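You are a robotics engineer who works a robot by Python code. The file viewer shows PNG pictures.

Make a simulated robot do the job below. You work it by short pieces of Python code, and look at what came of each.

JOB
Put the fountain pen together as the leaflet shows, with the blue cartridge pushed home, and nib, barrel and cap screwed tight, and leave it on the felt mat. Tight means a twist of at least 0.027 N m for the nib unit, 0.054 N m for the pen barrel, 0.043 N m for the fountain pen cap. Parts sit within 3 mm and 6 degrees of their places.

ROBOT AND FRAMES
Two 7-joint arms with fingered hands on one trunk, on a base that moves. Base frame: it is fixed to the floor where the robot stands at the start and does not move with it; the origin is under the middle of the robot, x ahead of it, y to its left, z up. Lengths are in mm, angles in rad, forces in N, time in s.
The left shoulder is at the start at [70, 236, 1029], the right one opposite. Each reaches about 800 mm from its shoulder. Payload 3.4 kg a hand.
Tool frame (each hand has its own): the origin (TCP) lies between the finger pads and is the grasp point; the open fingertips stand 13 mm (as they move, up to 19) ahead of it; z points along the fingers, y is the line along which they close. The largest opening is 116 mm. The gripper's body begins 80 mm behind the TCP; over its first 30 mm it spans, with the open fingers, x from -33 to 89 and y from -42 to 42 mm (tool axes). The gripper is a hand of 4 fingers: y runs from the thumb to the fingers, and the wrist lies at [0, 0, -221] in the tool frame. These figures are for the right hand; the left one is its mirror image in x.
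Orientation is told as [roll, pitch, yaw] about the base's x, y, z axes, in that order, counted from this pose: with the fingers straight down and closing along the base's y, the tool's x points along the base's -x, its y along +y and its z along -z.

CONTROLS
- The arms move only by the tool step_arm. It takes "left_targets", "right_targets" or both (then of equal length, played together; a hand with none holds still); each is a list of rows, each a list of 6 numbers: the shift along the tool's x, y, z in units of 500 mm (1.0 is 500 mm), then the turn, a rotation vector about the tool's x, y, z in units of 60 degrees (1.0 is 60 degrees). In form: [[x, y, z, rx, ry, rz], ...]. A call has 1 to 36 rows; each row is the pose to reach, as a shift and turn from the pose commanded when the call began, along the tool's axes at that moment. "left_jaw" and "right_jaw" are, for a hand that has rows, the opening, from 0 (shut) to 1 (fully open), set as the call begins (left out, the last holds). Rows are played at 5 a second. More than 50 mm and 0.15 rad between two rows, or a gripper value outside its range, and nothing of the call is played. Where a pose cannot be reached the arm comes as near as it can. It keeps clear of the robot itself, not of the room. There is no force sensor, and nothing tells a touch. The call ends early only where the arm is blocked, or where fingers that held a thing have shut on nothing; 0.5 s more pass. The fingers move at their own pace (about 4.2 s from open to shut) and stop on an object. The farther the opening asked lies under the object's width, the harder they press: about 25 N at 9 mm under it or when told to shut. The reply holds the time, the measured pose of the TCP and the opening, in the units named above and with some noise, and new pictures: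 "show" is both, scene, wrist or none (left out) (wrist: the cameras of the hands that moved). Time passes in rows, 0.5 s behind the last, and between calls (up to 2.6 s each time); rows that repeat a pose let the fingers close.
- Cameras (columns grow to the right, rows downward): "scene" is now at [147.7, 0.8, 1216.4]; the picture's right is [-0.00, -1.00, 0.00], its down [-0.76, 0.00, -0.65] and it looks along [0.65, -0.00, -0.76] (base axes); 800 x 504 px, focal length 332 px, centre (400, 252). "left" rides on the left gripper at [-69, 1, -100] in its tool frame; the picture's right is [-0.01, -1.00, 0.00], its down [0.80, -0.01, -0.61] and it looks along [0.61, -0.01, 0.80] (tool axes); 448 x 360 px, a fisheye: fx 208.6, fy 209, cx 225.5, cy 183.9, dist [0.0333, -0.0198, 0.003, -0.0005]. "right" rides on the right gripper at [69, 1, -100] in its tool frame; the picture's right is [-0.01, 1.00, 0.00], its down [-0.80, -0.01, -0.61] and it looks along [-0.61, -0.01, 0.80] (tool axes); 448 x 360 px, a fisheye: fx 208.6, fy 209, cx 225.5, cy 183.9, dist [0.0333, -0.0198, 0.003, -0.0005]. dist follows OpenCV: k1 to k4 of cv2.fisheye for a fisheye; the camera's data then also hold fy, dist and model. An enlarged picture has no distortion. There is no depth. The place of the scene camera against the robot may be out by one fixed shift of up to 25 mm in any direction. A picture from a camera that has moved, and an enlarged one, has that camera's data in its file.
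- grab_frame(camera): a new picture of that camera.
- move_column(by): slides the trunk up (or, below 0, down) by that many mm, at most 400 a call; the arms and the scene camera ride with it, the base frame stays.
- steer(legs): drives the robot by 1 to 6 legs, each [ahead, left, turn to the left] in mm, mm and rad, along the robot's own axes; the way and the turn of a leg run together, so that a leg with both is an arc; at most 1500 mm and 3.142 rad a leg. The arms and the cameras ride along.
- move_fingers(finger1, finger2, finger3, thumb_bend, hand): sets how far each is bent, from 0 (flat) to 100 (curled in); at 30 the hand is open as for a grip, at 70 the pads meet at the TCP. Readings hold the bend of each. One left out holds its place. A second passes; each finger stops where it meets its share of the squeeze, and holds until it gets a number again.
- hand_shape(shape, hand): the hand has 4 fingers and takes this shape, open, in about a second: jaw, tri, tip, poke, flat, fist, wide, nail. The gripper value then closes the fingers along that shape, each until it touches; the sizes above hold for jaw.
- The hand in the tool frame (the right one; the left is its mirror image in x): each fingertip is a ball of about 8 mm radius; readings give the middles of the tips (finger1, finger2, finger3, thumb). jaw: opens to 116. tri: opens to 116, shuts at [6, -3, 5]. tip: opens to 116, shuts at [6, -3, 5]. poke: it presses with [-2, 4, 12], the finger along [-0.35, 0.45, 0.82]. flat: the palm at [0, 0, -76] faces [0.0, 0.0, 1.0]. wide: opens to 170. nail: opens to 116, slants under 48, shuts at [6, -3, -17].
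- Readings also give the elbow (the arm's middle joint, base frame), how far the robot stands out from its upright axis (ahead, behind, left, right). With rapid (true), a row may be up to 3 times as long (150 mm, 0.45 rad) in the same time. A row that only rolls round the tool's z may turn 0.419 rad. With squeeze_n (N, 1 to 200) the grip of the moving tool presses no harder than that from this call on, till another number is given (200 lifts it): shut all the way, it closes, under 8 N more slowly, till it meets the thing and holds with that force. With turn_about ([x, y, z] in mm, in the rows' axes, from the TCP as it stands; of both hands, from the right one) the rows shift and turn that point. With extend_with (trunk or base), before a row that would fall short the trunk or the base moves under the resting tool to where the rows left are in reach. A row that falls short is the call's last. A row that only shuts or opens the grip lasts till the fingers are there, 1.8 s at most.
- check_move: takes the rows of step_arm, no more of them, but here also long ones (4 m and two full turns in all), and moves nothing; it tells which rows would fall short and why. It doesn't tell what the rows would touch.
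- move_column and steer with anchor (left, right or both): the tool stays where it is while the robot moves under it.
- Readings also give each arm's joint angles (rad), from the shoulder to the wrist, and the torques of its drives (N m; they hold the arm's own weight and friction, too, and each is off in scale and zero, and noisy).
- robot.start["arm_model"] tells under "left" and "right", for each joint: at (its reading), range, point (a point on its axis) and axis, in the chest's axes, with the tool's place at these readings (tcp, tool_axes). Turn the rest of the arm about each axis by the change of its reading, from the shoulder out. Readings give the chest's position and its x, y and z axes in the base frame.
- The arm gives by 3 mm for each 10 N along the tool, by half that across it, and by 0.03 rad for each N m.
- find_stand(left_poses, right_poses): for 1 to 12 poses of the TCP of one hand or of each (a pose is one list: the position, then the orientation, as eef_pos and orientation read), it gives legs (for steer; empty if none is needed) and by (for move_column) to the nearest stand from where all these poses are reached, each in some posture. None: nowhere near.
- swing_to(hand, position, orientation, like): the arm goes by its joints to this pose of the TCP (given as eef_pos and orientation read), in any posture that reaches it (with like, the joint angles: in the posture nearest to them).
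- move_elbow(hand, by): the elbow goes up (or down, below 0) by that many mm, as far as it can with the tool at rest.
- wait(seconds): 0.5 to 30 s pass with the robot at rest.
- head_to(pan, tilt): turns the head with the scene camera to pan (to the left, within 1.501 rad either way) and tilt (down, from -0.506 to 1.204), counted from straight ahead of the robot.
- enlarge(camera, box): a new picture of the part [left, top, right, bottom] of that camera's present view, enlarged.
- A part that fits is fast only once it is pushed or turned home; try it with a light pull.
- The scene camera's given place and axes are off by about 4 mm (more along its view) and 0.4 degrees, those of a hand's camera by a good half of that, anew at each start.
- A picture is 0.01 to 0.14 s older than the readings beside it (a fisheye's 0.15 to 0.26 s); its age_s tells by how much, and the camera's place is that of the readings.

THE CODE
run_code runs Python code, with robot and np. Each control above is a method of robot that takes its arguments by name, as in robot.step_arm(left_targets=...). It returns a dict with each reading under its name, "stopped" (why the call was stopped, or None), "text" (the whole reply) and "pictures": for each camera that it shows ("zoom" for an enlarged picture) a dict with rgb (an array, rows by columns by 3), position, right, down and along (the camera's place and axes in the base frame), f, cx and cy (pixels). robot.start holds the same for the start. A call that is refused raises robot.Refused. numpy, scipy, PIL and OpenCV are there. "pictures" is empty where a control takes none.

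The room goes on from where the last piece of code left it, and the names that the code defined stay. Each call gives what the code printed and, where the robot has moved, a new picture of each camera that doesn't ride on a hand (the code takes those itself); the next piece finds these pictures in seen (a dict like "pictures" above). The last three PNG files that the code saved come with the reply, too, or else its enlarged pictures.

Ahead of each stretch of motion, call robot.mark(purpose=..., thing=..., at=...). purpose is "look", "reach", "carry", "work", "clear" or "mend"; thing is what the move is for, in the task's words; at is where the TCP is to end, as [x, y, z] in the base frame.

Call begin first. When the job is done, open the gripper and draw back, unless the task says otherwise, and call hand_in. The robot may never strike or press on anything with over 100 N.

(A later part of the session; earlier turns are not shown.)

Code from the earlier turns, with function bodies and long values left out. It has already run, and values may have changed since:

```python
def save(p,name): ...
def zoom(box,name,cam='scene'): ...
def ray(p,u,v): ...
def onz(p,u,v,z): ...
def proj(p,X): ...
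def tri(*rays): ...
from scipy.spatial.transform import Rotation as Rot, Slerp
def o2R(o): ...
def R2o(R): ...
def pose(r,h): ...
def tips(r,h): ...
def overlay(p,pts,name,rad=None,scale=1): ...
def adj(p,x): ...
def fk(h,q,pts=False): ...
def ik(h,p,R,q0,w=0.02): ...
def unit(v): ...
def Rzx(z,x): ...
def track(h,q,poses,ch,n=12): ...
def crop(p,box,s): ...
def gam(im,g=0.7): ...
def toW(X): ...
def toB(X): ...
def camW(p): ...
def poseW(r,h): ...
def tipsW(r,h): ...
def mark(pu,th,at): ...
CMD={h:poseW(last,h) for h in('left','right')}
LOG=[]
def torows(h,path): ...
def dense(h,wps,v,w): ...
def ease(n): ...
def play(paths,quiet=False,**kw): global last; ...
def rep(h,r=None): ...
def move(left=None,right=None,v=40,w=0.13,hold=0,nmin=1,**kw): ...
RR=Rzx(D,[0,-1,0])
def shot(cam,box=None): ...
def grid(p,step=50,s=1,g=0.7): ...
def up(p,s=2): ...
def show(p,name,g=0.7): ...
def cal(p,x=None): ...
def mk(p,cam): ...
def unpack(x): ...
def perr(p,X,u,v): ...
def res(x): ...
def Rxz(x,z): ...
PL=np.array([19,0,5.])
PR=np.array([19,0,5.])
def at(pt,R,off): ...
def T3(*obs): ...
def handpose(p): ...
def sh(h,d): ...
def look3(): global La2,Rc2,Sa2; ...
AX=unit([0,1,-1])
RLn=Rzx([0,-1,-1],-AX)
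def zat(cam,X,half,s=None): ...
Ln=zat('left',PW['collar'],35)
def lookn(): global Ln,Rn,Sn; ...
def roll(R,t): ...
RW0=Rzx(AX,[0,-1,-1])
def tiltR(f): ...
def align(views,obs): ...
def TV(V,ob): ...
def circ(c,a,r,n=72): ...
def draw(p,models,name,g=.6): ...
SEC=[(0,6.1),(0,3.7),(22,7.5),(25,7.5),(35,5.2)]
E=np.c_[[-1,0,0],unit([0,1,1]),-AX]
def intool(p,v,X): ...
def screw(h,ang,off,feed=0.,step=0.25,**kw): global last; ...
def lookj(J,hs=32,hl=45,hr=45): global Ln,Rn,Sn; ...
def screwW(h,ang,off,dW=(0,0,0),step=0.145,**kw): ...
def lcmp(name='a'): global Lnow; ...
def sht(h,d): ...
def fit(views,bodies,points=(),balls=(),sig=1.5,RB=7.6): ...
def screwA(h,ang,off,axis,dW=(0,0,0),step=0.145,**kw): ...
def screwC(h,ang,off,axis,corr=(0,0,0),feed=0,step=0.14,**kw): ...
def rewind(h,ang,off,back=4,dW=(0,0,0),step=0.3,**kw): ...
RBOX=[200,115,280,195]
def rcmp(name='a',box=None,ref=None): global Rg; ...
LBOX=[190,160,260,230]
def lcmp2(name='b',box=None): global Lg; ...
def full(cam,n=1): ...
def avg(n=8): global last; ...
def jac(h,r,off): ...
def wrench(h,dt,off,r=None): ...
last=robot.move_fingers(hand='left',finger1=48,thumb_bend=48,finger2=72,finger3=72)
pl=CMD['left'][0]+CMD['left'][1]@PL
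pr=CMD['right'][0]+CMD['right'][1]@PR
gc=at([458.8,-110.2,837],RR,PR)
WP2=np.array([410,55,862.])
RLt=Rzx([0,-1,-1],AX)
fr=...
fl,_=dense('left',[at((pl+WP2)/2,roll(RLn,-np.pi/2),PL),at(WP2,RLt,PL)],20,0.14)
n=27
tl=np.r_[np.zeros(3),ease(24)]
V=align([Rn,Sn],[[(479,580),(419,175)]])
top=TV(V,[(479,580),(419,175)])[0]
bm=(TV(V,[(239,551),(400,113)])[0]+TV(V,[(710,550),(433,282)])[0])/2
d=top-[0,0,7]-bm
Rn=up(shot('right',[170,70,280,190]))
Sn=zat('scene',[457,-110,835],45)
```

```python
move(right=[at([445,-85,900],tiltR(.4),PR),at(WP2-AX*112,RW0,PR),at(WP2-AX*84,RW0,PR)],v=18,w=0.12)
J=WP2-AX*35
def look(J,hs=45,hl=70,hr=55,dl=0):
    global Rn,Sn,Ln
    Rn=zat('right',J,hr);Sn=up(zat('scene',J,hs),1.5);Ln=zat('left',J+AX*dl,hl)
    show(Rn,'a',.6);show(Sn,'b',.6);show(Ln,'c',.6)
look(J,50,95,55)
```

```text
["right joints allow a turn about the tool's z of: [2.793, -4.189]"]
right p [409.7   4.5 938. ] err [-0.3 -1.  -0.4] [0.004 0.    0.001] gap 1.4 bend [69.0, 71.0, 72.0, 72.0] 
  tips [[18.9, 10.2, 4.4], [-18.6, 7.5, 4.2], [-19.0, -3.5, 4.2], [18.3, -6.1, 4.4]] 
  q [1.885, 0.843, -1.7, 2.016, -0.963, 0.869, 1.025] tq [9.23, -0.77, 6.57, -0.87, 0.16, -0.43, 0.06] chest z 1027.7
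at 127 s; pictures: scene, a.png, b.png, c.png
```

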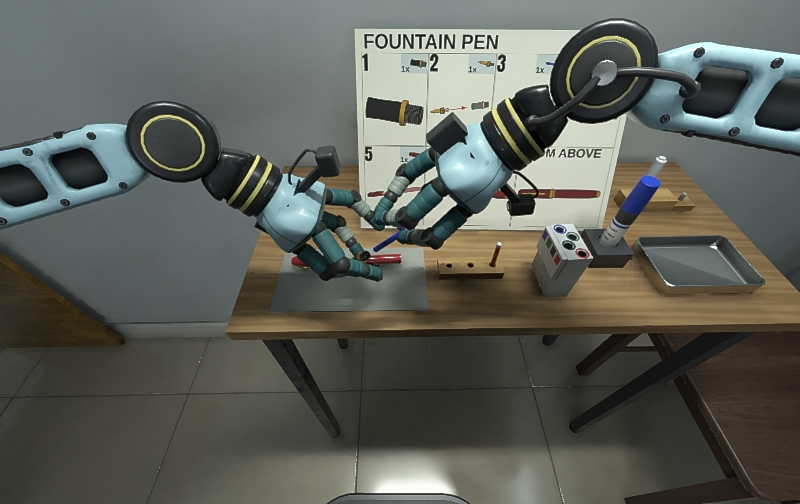

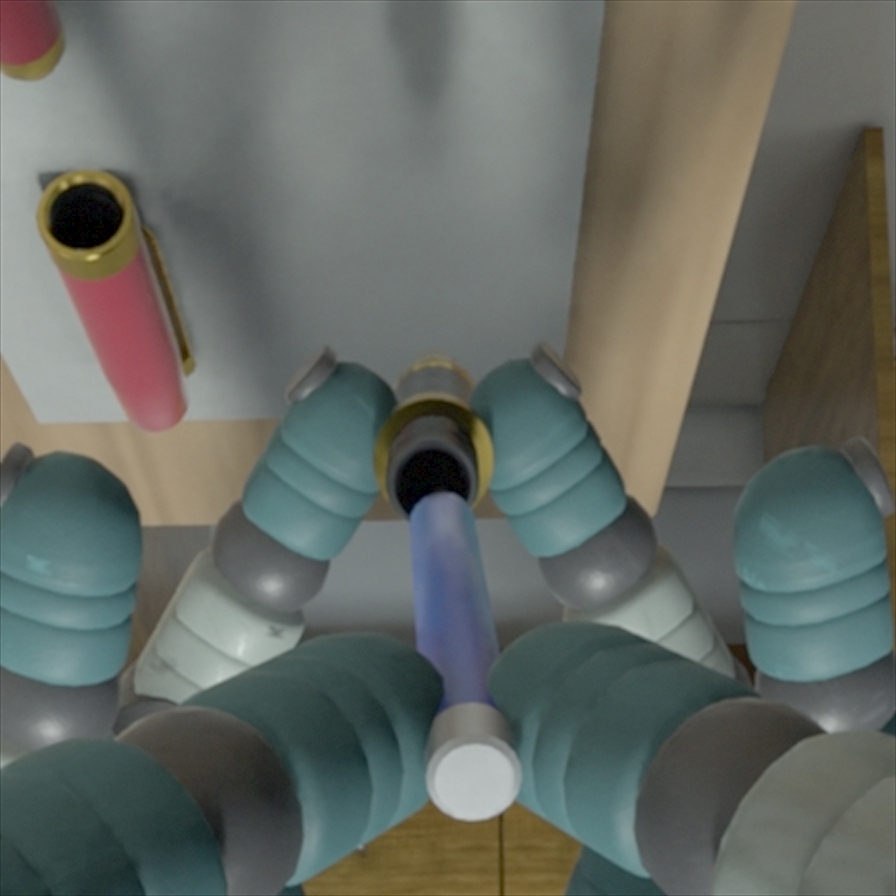

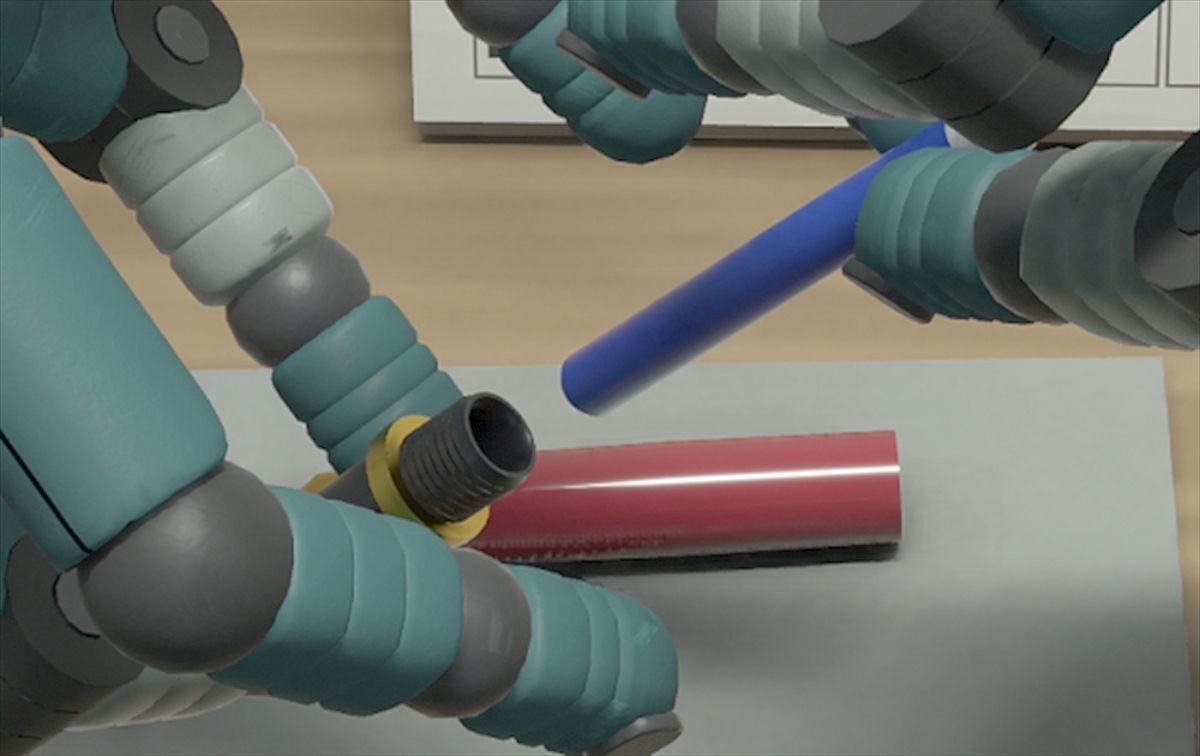

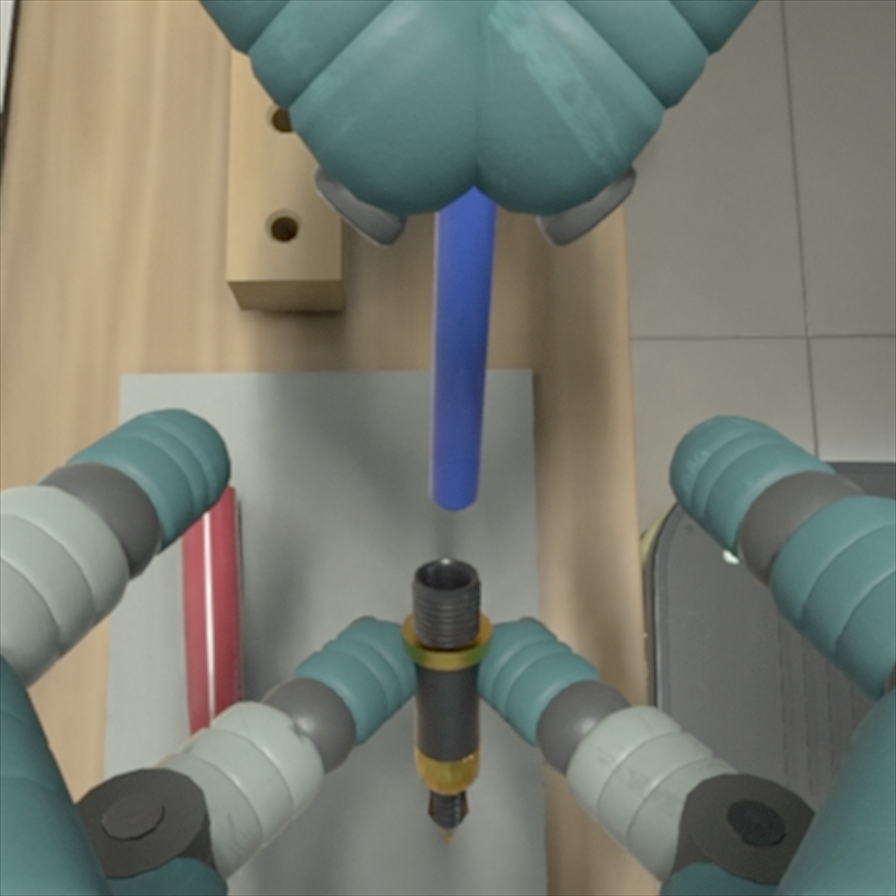

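```python
obS=[(0,35,0,[(432,482)]),(1,35,0,[(501,433)]),(2,35,0,[(447,573)]),(0,25,7.4,[(375,460),(494,458),(435,402)]),(1,25,7.4,[(385,450),(415,415),(462,547),(490,517)]),(2,25,7.4,[(403,632),(493,632),(447,653)]),(2,-7.7,5.9,[(447,795)]),(0,-7.7,5.9,[(436,357)]),(1,-7.7,5.9,[(305,487)])]
obC=[(1,0,3.6,[(561,377),(592,415)]),(2,0,3.6,[(454,511)]),(0,0,3.6,[(440,492)]),(1,'s',3.7,[(700,273),(720,344),(900,145),(830,274)]),(2,'s',3.7,[(430,480),(480,480),(434,220),(495,220)]),(0,'s',3.7,[(411,530),(474,530),(417,640),(496,640)]),(0,-63.5,0,[(474,778)])]
V,Bd,P,Bl=fit([Rn,Sn,Ln],[(WP2+AX*15,-AX,obS),(WP2-AX*28,AX,obC)])
(cs,as_),(cc,ac)=Bd;mouth=cs+35*as_
print('sec axis',as_@E,'cart axis',-ac@E,'tip rel mouth',(cc-mouth)@E,'tip in R',intool(Rn,V[0],cc),'top in R',intool(Rn,V[0],cc-63.5*ac))
CART=[(0,3.7),(-20,3.7),(-40,3.7),(-63.5,3.7)]
for p,n in zip(V,'abc'): draw(p,[(cs,as_,SEC+[(-7.7,5.9)]),(cc,ac,CART)],n)
```

```text
rms mm 1.661 max 9.9 at 18 cam shifts [-1.2  0.4 -0.1  1.8 -0.4  0.7 -0.2 -0.  -0.5]
sec axis [ 0.024 -0.021  0.999] cart axis [ 0.023 -0.029  0.999] tip rel mouth [0.794 0.718 9.47 ] tip in R [17.189  0.374 56.859] top in R [19.021  1.895 -6.597]
at 127 s; pictures: a.png, b.png, c.png
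```

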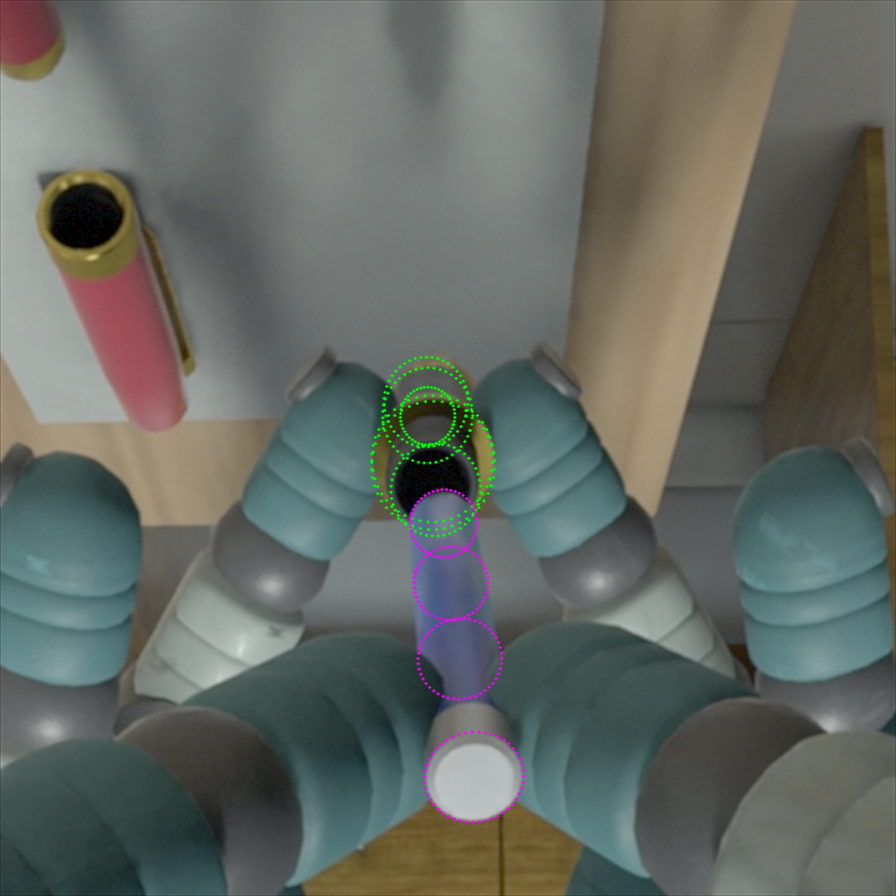

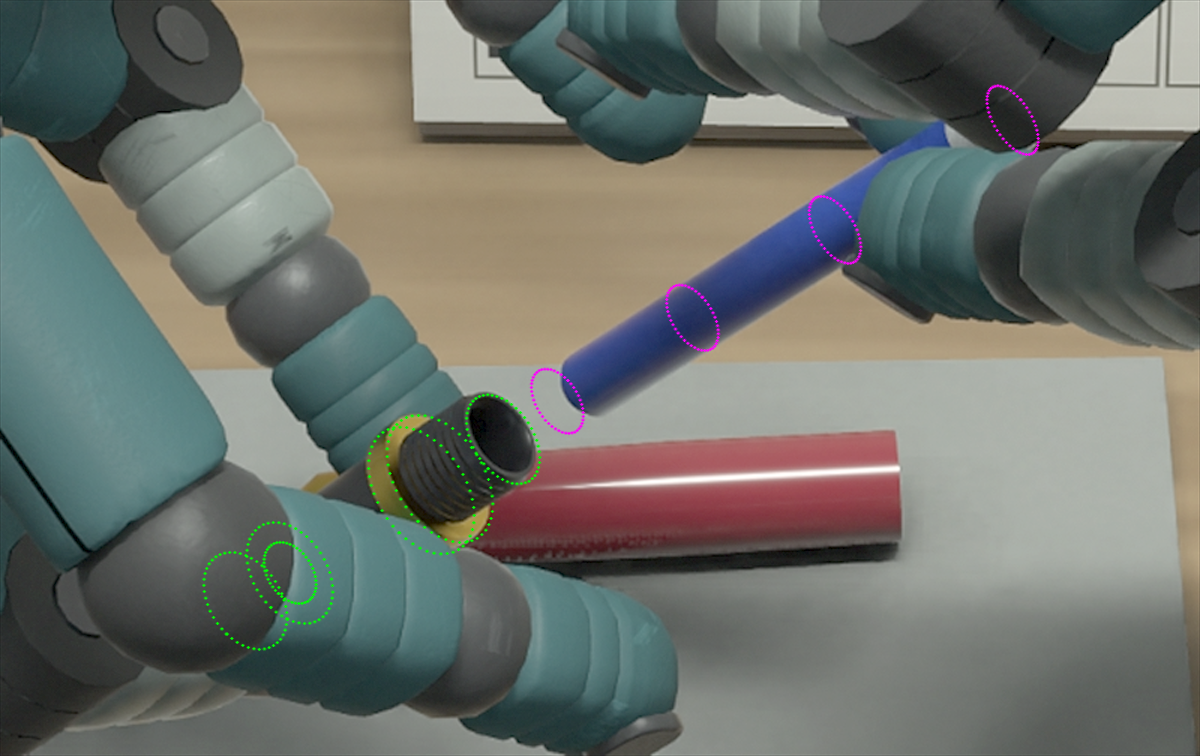

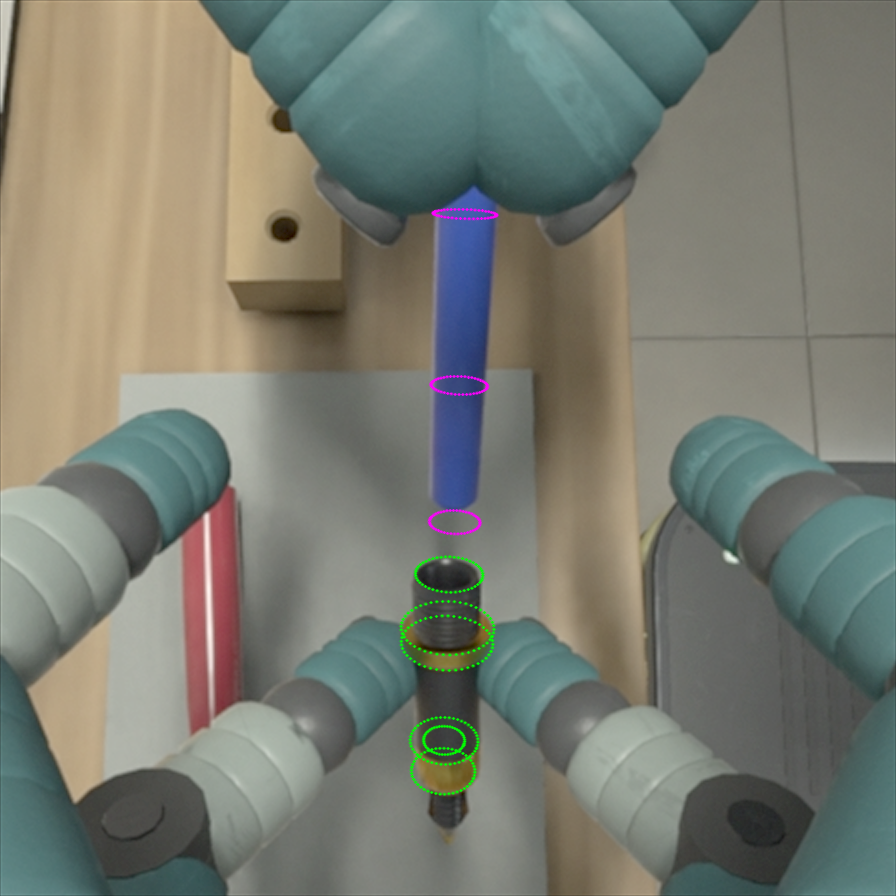

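```python
obS=obS[:-1]+[(2,0,6.05,[(415,741),(480,741),(447,763)]),(0,0,6.05,[(397,390),(476,390)])]
obC=[(1,0,3.2,[(561,377),(592,415)]),(2,0,3.2,[(454,511)]),(0,-1,3.6,[(440,492)])]+[(i,s_,3.55,u) for i,s_,r_,u in obC[3:6]]+[(0,-60,0,[(474,778)])]
V,Bd,P,Bl=fit([Rn,Sn,Ln],[(cs,as_,obS),(cc-4*ac,ac,obC)])
(cs,as_),(cc,ac)=Bd;mouth=cs+35*as_
print('sec axis',as_@E,'cart axis',-ac@E,'tip rel mouth',(cc-mouth)@E,'tip in R',intool(Rn,V[0],cc),'top in R',intool(Rn,V[0],cc-60*ac),'mouth in L',intool(Ln,V[2],mouth))
CART=[(0,3.2),(-20,3.55),(-40,3.55),(-60,3.55)]
for p,n in zip(V,'abc'): draw(p,[(cs,as_,SEC+[(-7.7,5.9)]),(cc,ac,CART)],n)
```

```text
rms mm 0.232 max 0.77 at 1 cam shifts [-1.3  0.4  0.1  2.4 -0.4 -0.2 -0.3  0.   0.1]
sec axis [-0.011 -0.027  1.   ] cart axis [ 0.028 -0.011  1.   ] tip rel mouth [ 0.929 -0.14  12.632] tip in R [18.177  0.25  53.886] top in R [18.795  1.95  -6.087] mouth in L [-2.242 -0.085  2.439]
at 127 s; pictures: a.png, b.png, c.png
```

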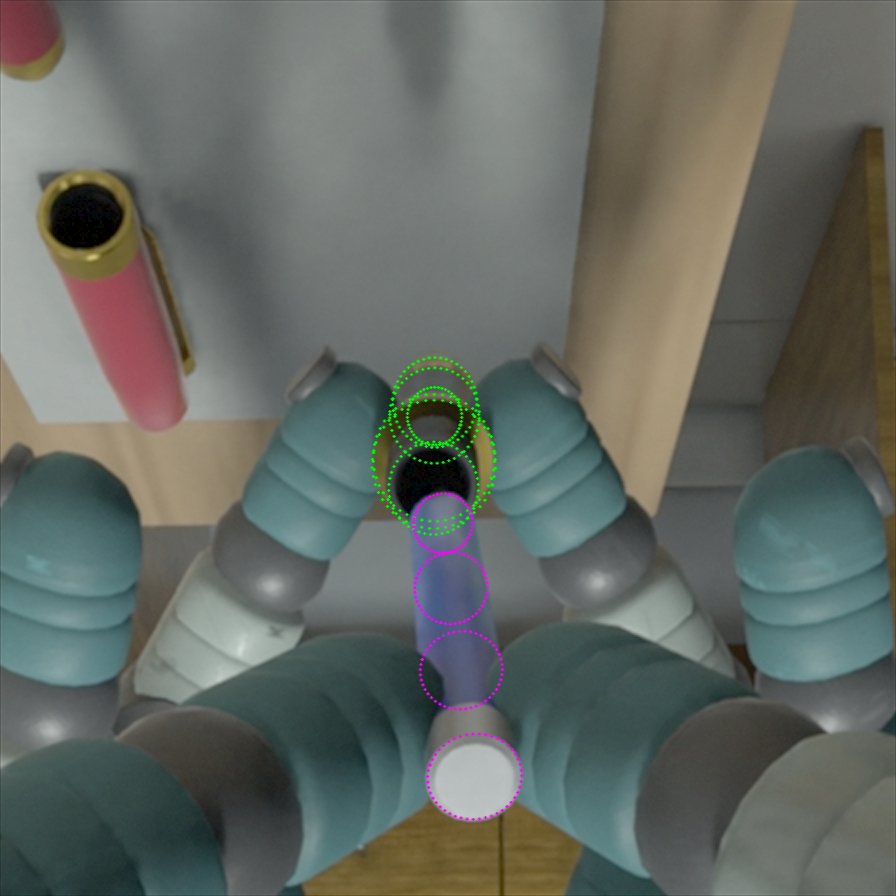

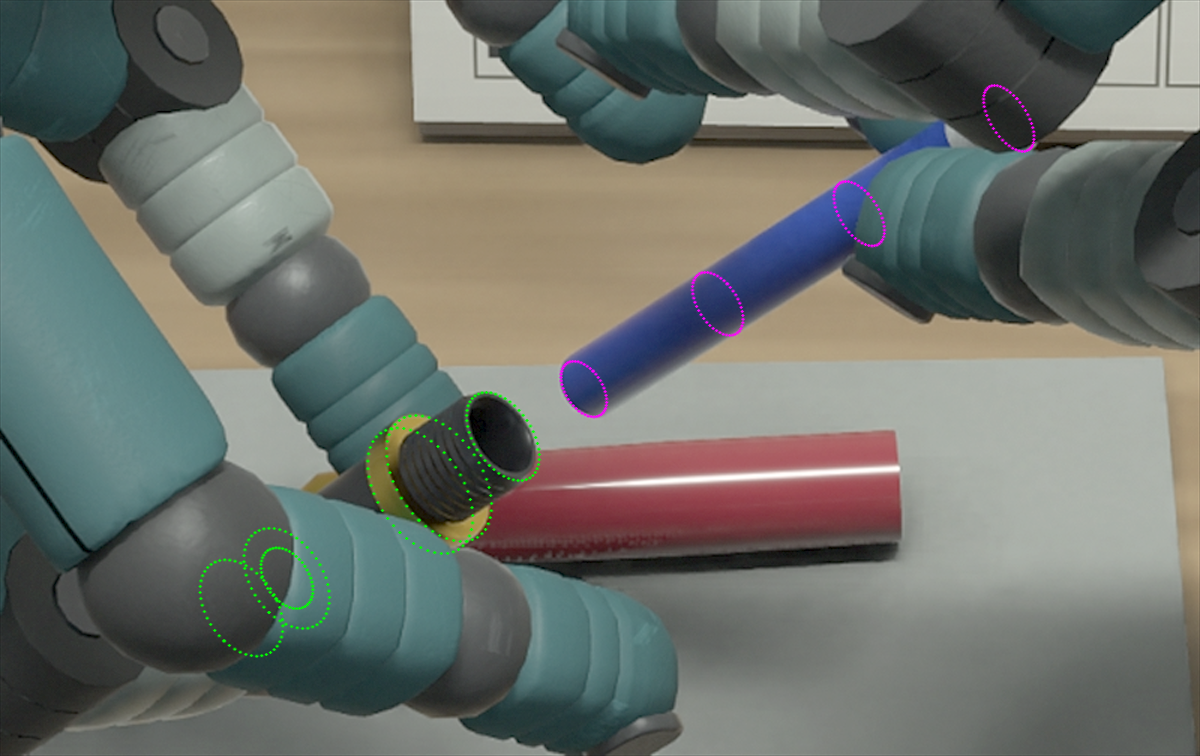

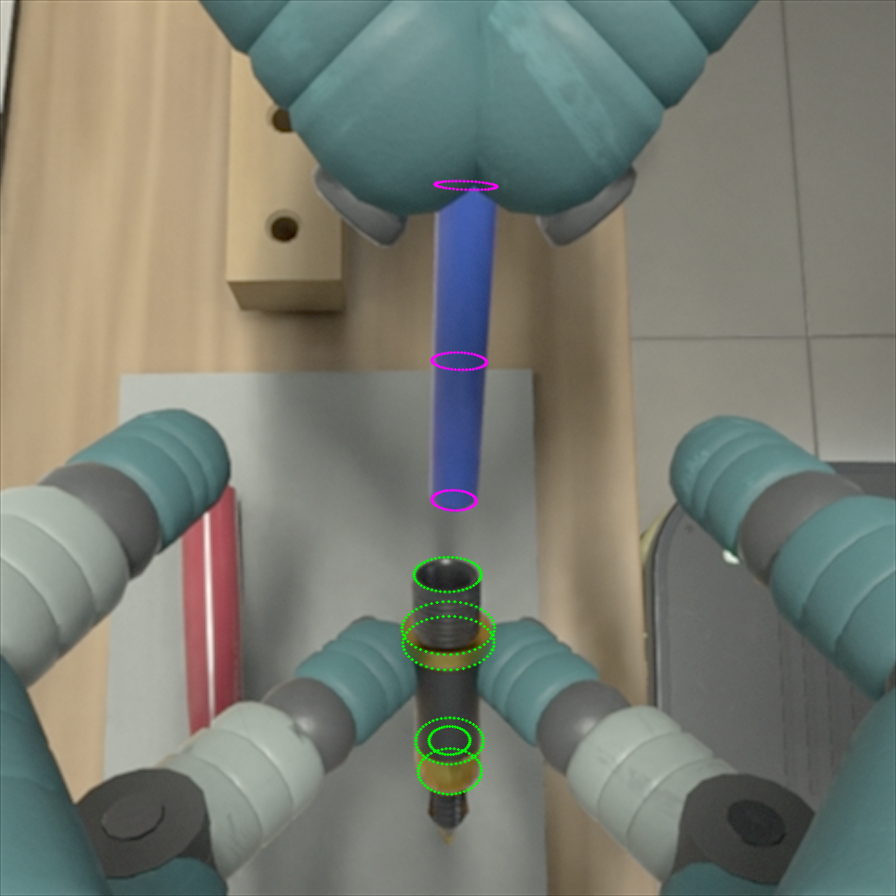

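```python
COFF=np.array([18.2,0.25,53.9]);AC=-as_
tip0=CMD['right'][0]+CMD['right'][1]@COFF
Rc_=Rot.from_rotvec(np.cross(ac,AC)).as_matrix()@CMD['right'][1]
mouthC=tip0+(mouth-cc)
mark('work','blue cartridge',at(mouthC+AC*20,Rc_,COFF)[0])
move(right=[at(mouthC-AC*5,Rc_,COFF),at(mouthC+AC*11,Rc_,COFF)],v=4);rep('left')
look(WP2-AX*25,50,70,55)
```

```text
["right joints allow a turn about the tool's z of: [2.967, -4.189]"]
right p [411.7  20.7 920.3] err [-1.1 -1.  -1.2] [-0.001 -0.005 -0.003] gap 1.5 bend [69.0, 71.0, 72.0, 72.0] 
  tips [[18.9, 10.2, 4.4], [-18.6, 7.5, 4.2], [-19.0, -3.5, 4.2], [18.3, -6.1, 4.4]] 
  q [1.827, 0.785, -1.705, 1.97, -0.958, 0.841, 0.984] tq [9.43, -0.69, 6.42, -0.22, 0.16, -0.46, 0.03] chest z 1027.7
left p [409.5  44.7 879.1] err [-0.5 -0.4  0.1] [-0.001 -0.004 -0.002] gap 64.5 bend [48.0, 67.0, 67.0, 48.0] 
  tips [[-19.5, 39.6, 5.7], [18.9, 12.2, 4.9], [19.1, -11.8, 4.9], [-19.1, -39.6, 4.6]] 
  q [1.564, 1.0, -1.529, 2.072, 2.018, -0.93, 0.927] tq [9.97, 0.47, 6.03, -0.45, 0.3, 0.63, 0.03] chest z 1027.7
at 129 s; pictures: scene, a.png, b.png, c.png
```

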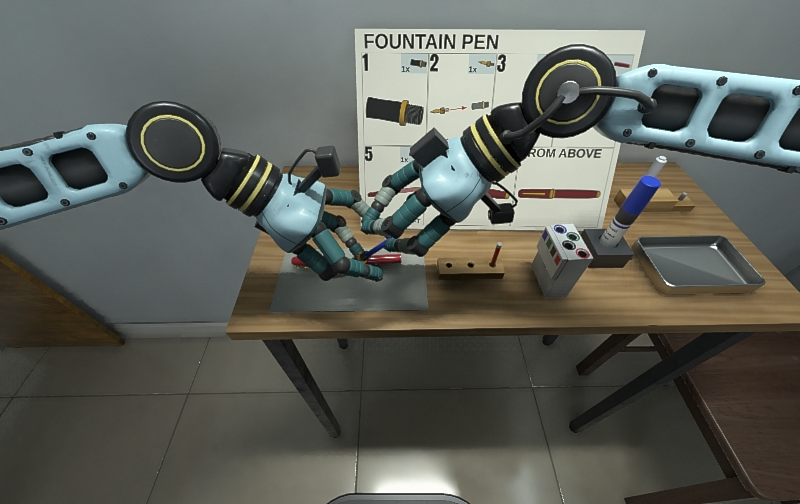

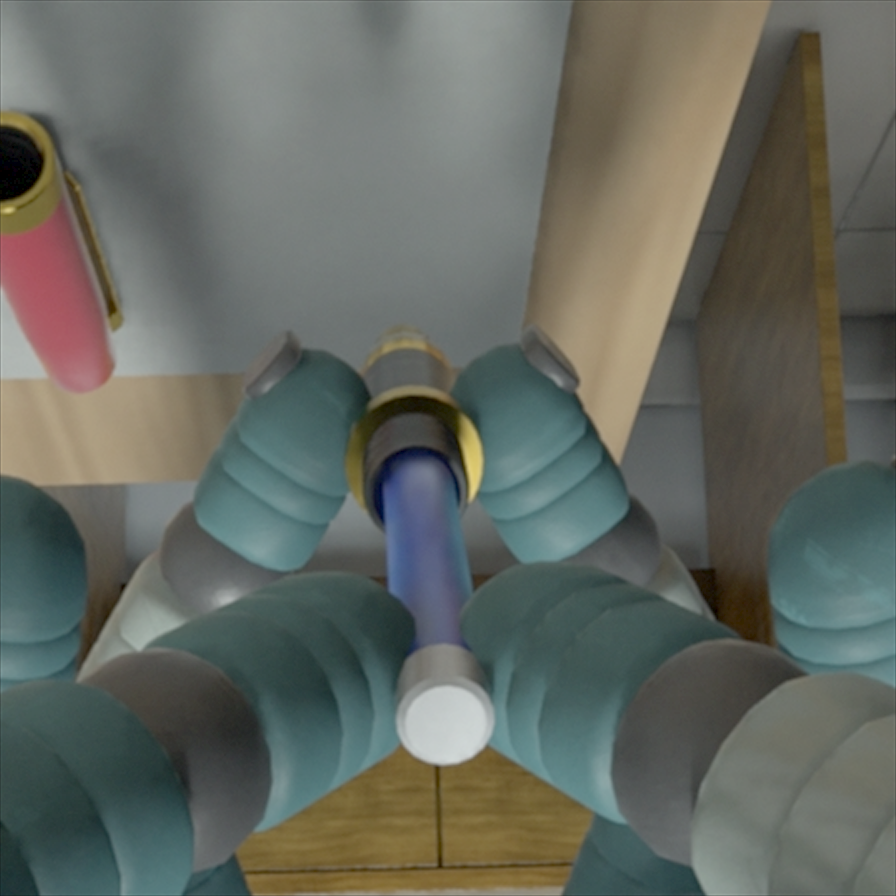

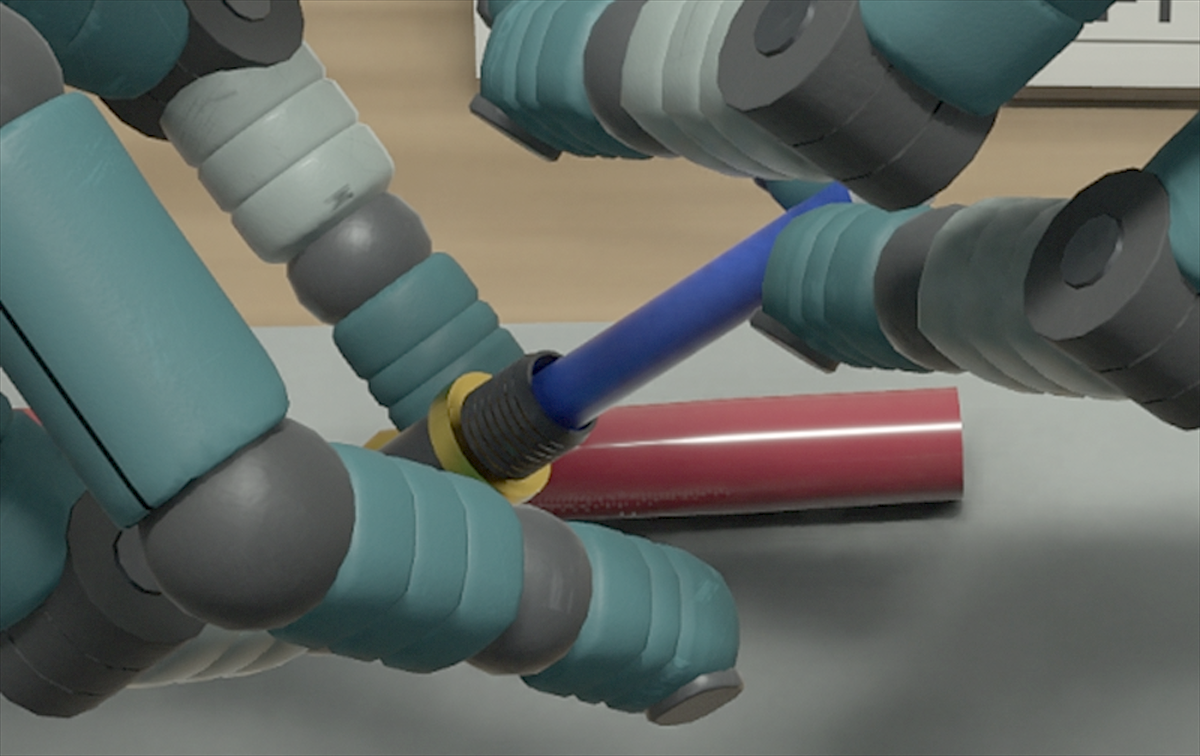

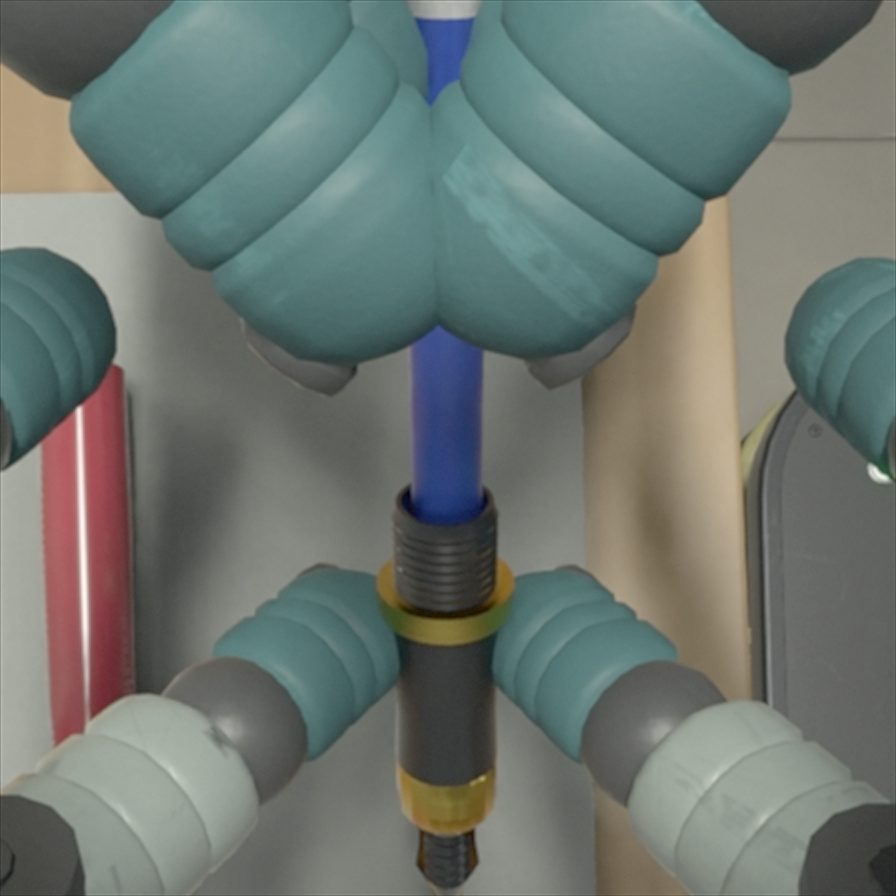

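```python
base={h:np.mean([LOG[-1][h+'_joint torques'],LOG[-2][h+'_joint torques']],0) if h=='left' else np.array(LOG[-1][h+'_joint torques']) for h in('left','right')}
def forces():
    wl=wrench('left',np.array(last['left_joint torques'])-base['left'],PL)[0];wr=wrench('right',np.array(last['right_joint torques'])-base['right'],PR)[0]
    return wl,wr
import io,contextlib
def q(f,*a,**k):
    b=io.StringIO()
    with contextlib.redirect_stdout(b): r=f(*a,**k)
    if 'STOPPED' in b.getvalue(): print(b.getvalue())
    return r
dep=11
def push(d,lat=(0,0),**kw):
    global dep
    q(move,right=[sh('right',AC*d+E@[lat[0],lat[1],0])],v=2,**kw);dep+=d;wl,wr=forces();print(dep,'L',wl[:3].round(1),'R',wr[:3].round(1));return -wl[0]
Lg0=up(shot('left',LBOX));Rg0=up(shot('right',RBOX))
F=push(3,right_jaw=0.0,squeeze_n=22)
while F<2 and dep<23: F=push(3)
look(WP2-AX*25,50,70,55);rcmp();lcmp2('b');show(Ln,'c',.6)
```

```text
14 L [-2.5  0.  -0.6] R [0.1 0.4 0.2]
at 130 s; pictures: scene, a.png, b.png, c.png
```

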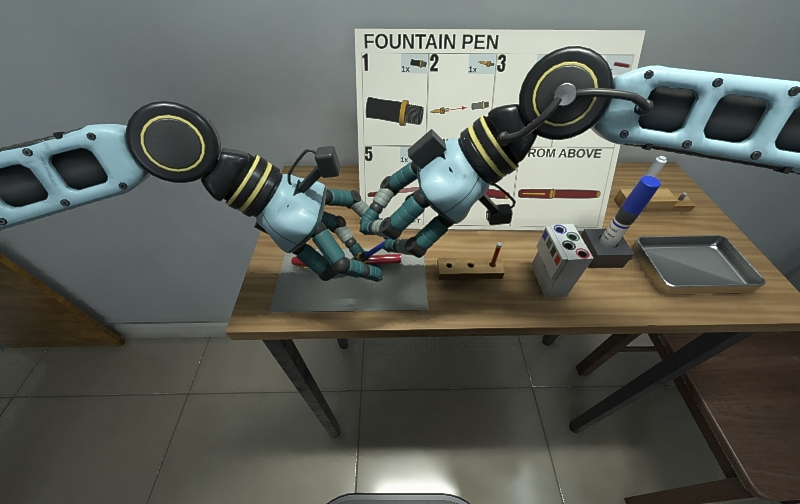

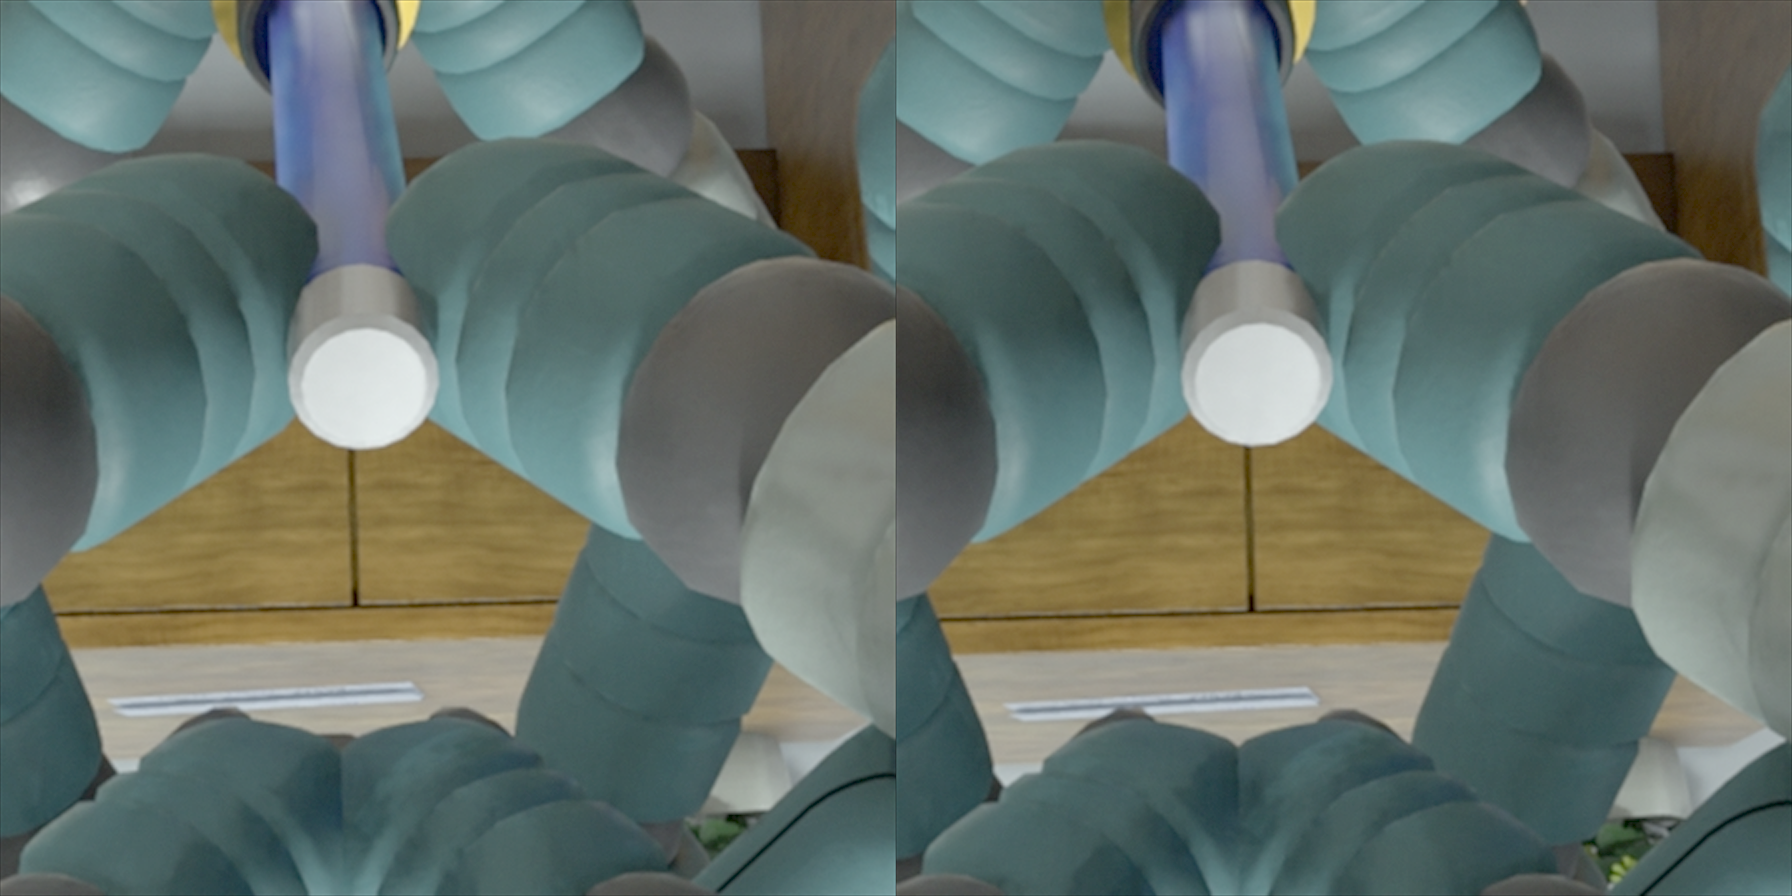

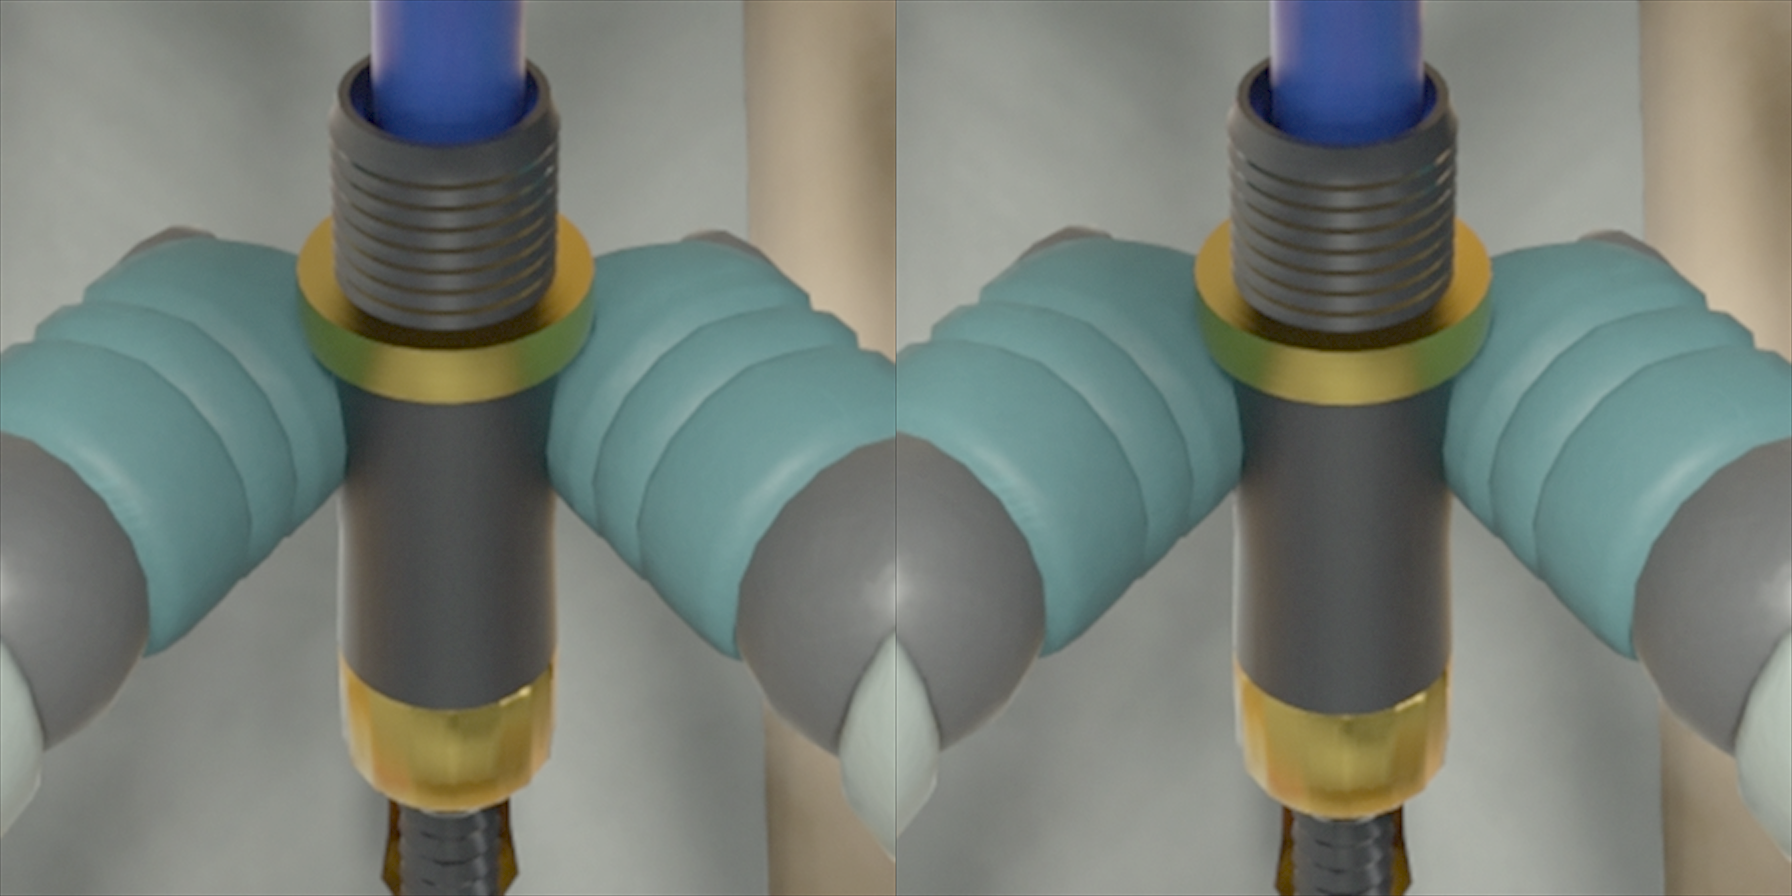

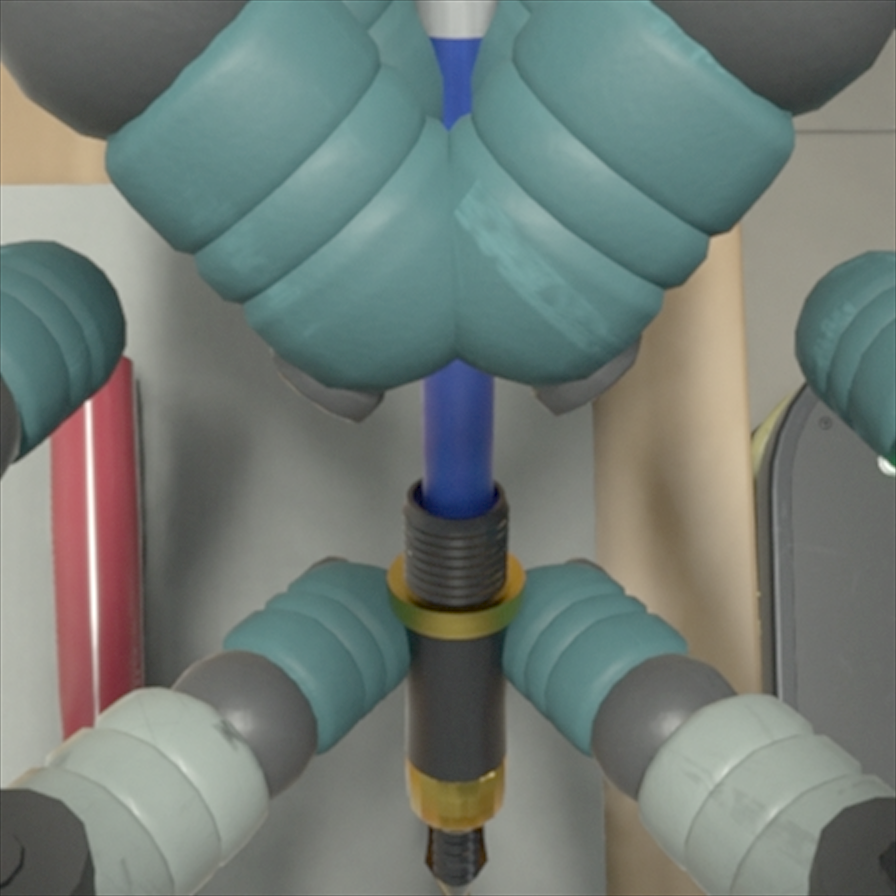

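```python
PB=[160,95,290,225]
def protr():
    p=up(shot('left',PB));im=p['rgb'].astype(float);bl=(im[...,2]-im[...,0]>25)&(im[...,2]>1.5*im[...,1])
    ys=np.where(bl[:,425:475].sum(1)>6)[0];P_,R_=handpose(p);pc=cal(p);out=[]
    for v,zz in((ys.min(),2.4-3.6),(ys.max(),2.4-4.5)):
        o,d=ray(pc,450,v);o=(o-P_)@R_;d=d@R_;out.append((o+d*(zz-o[2])/d[2])[0])
    global Pimg;Pimg=p
    return round(out[1]-out[0],2),round(out[1],2)
print(protr())
for i in range(4):
    F=push(2);pr_=protr();print(pr_)
    if F>9: break
rcmp();lcmp2('b');show(Pimg,'c',.6)
```

```text
(np.float64(43.73), np.float64(-2.22))
16 L [-4.4  0.4  0.2] R [0.1 0.2 3.3]
(np.float64(43.3), np.float64(-1.79))
18 L [-6.1  0.1 -0.1] R [-0.1 -0.2  4.4]
(np.float64(42.67), np.float64(-1.68))
20 L [-7.9  0.1 -0.2] R [-0.   0.1  5.3]
(np.float64(43.01), np.float64(-0.24))
22 L [-9.7  0.   0.1] R [0.1 0.1 6.6]
(np.float64(43.06), np.float64(0.42))
at 133 s; pictures: scene, a.png, b.png, c.png
```

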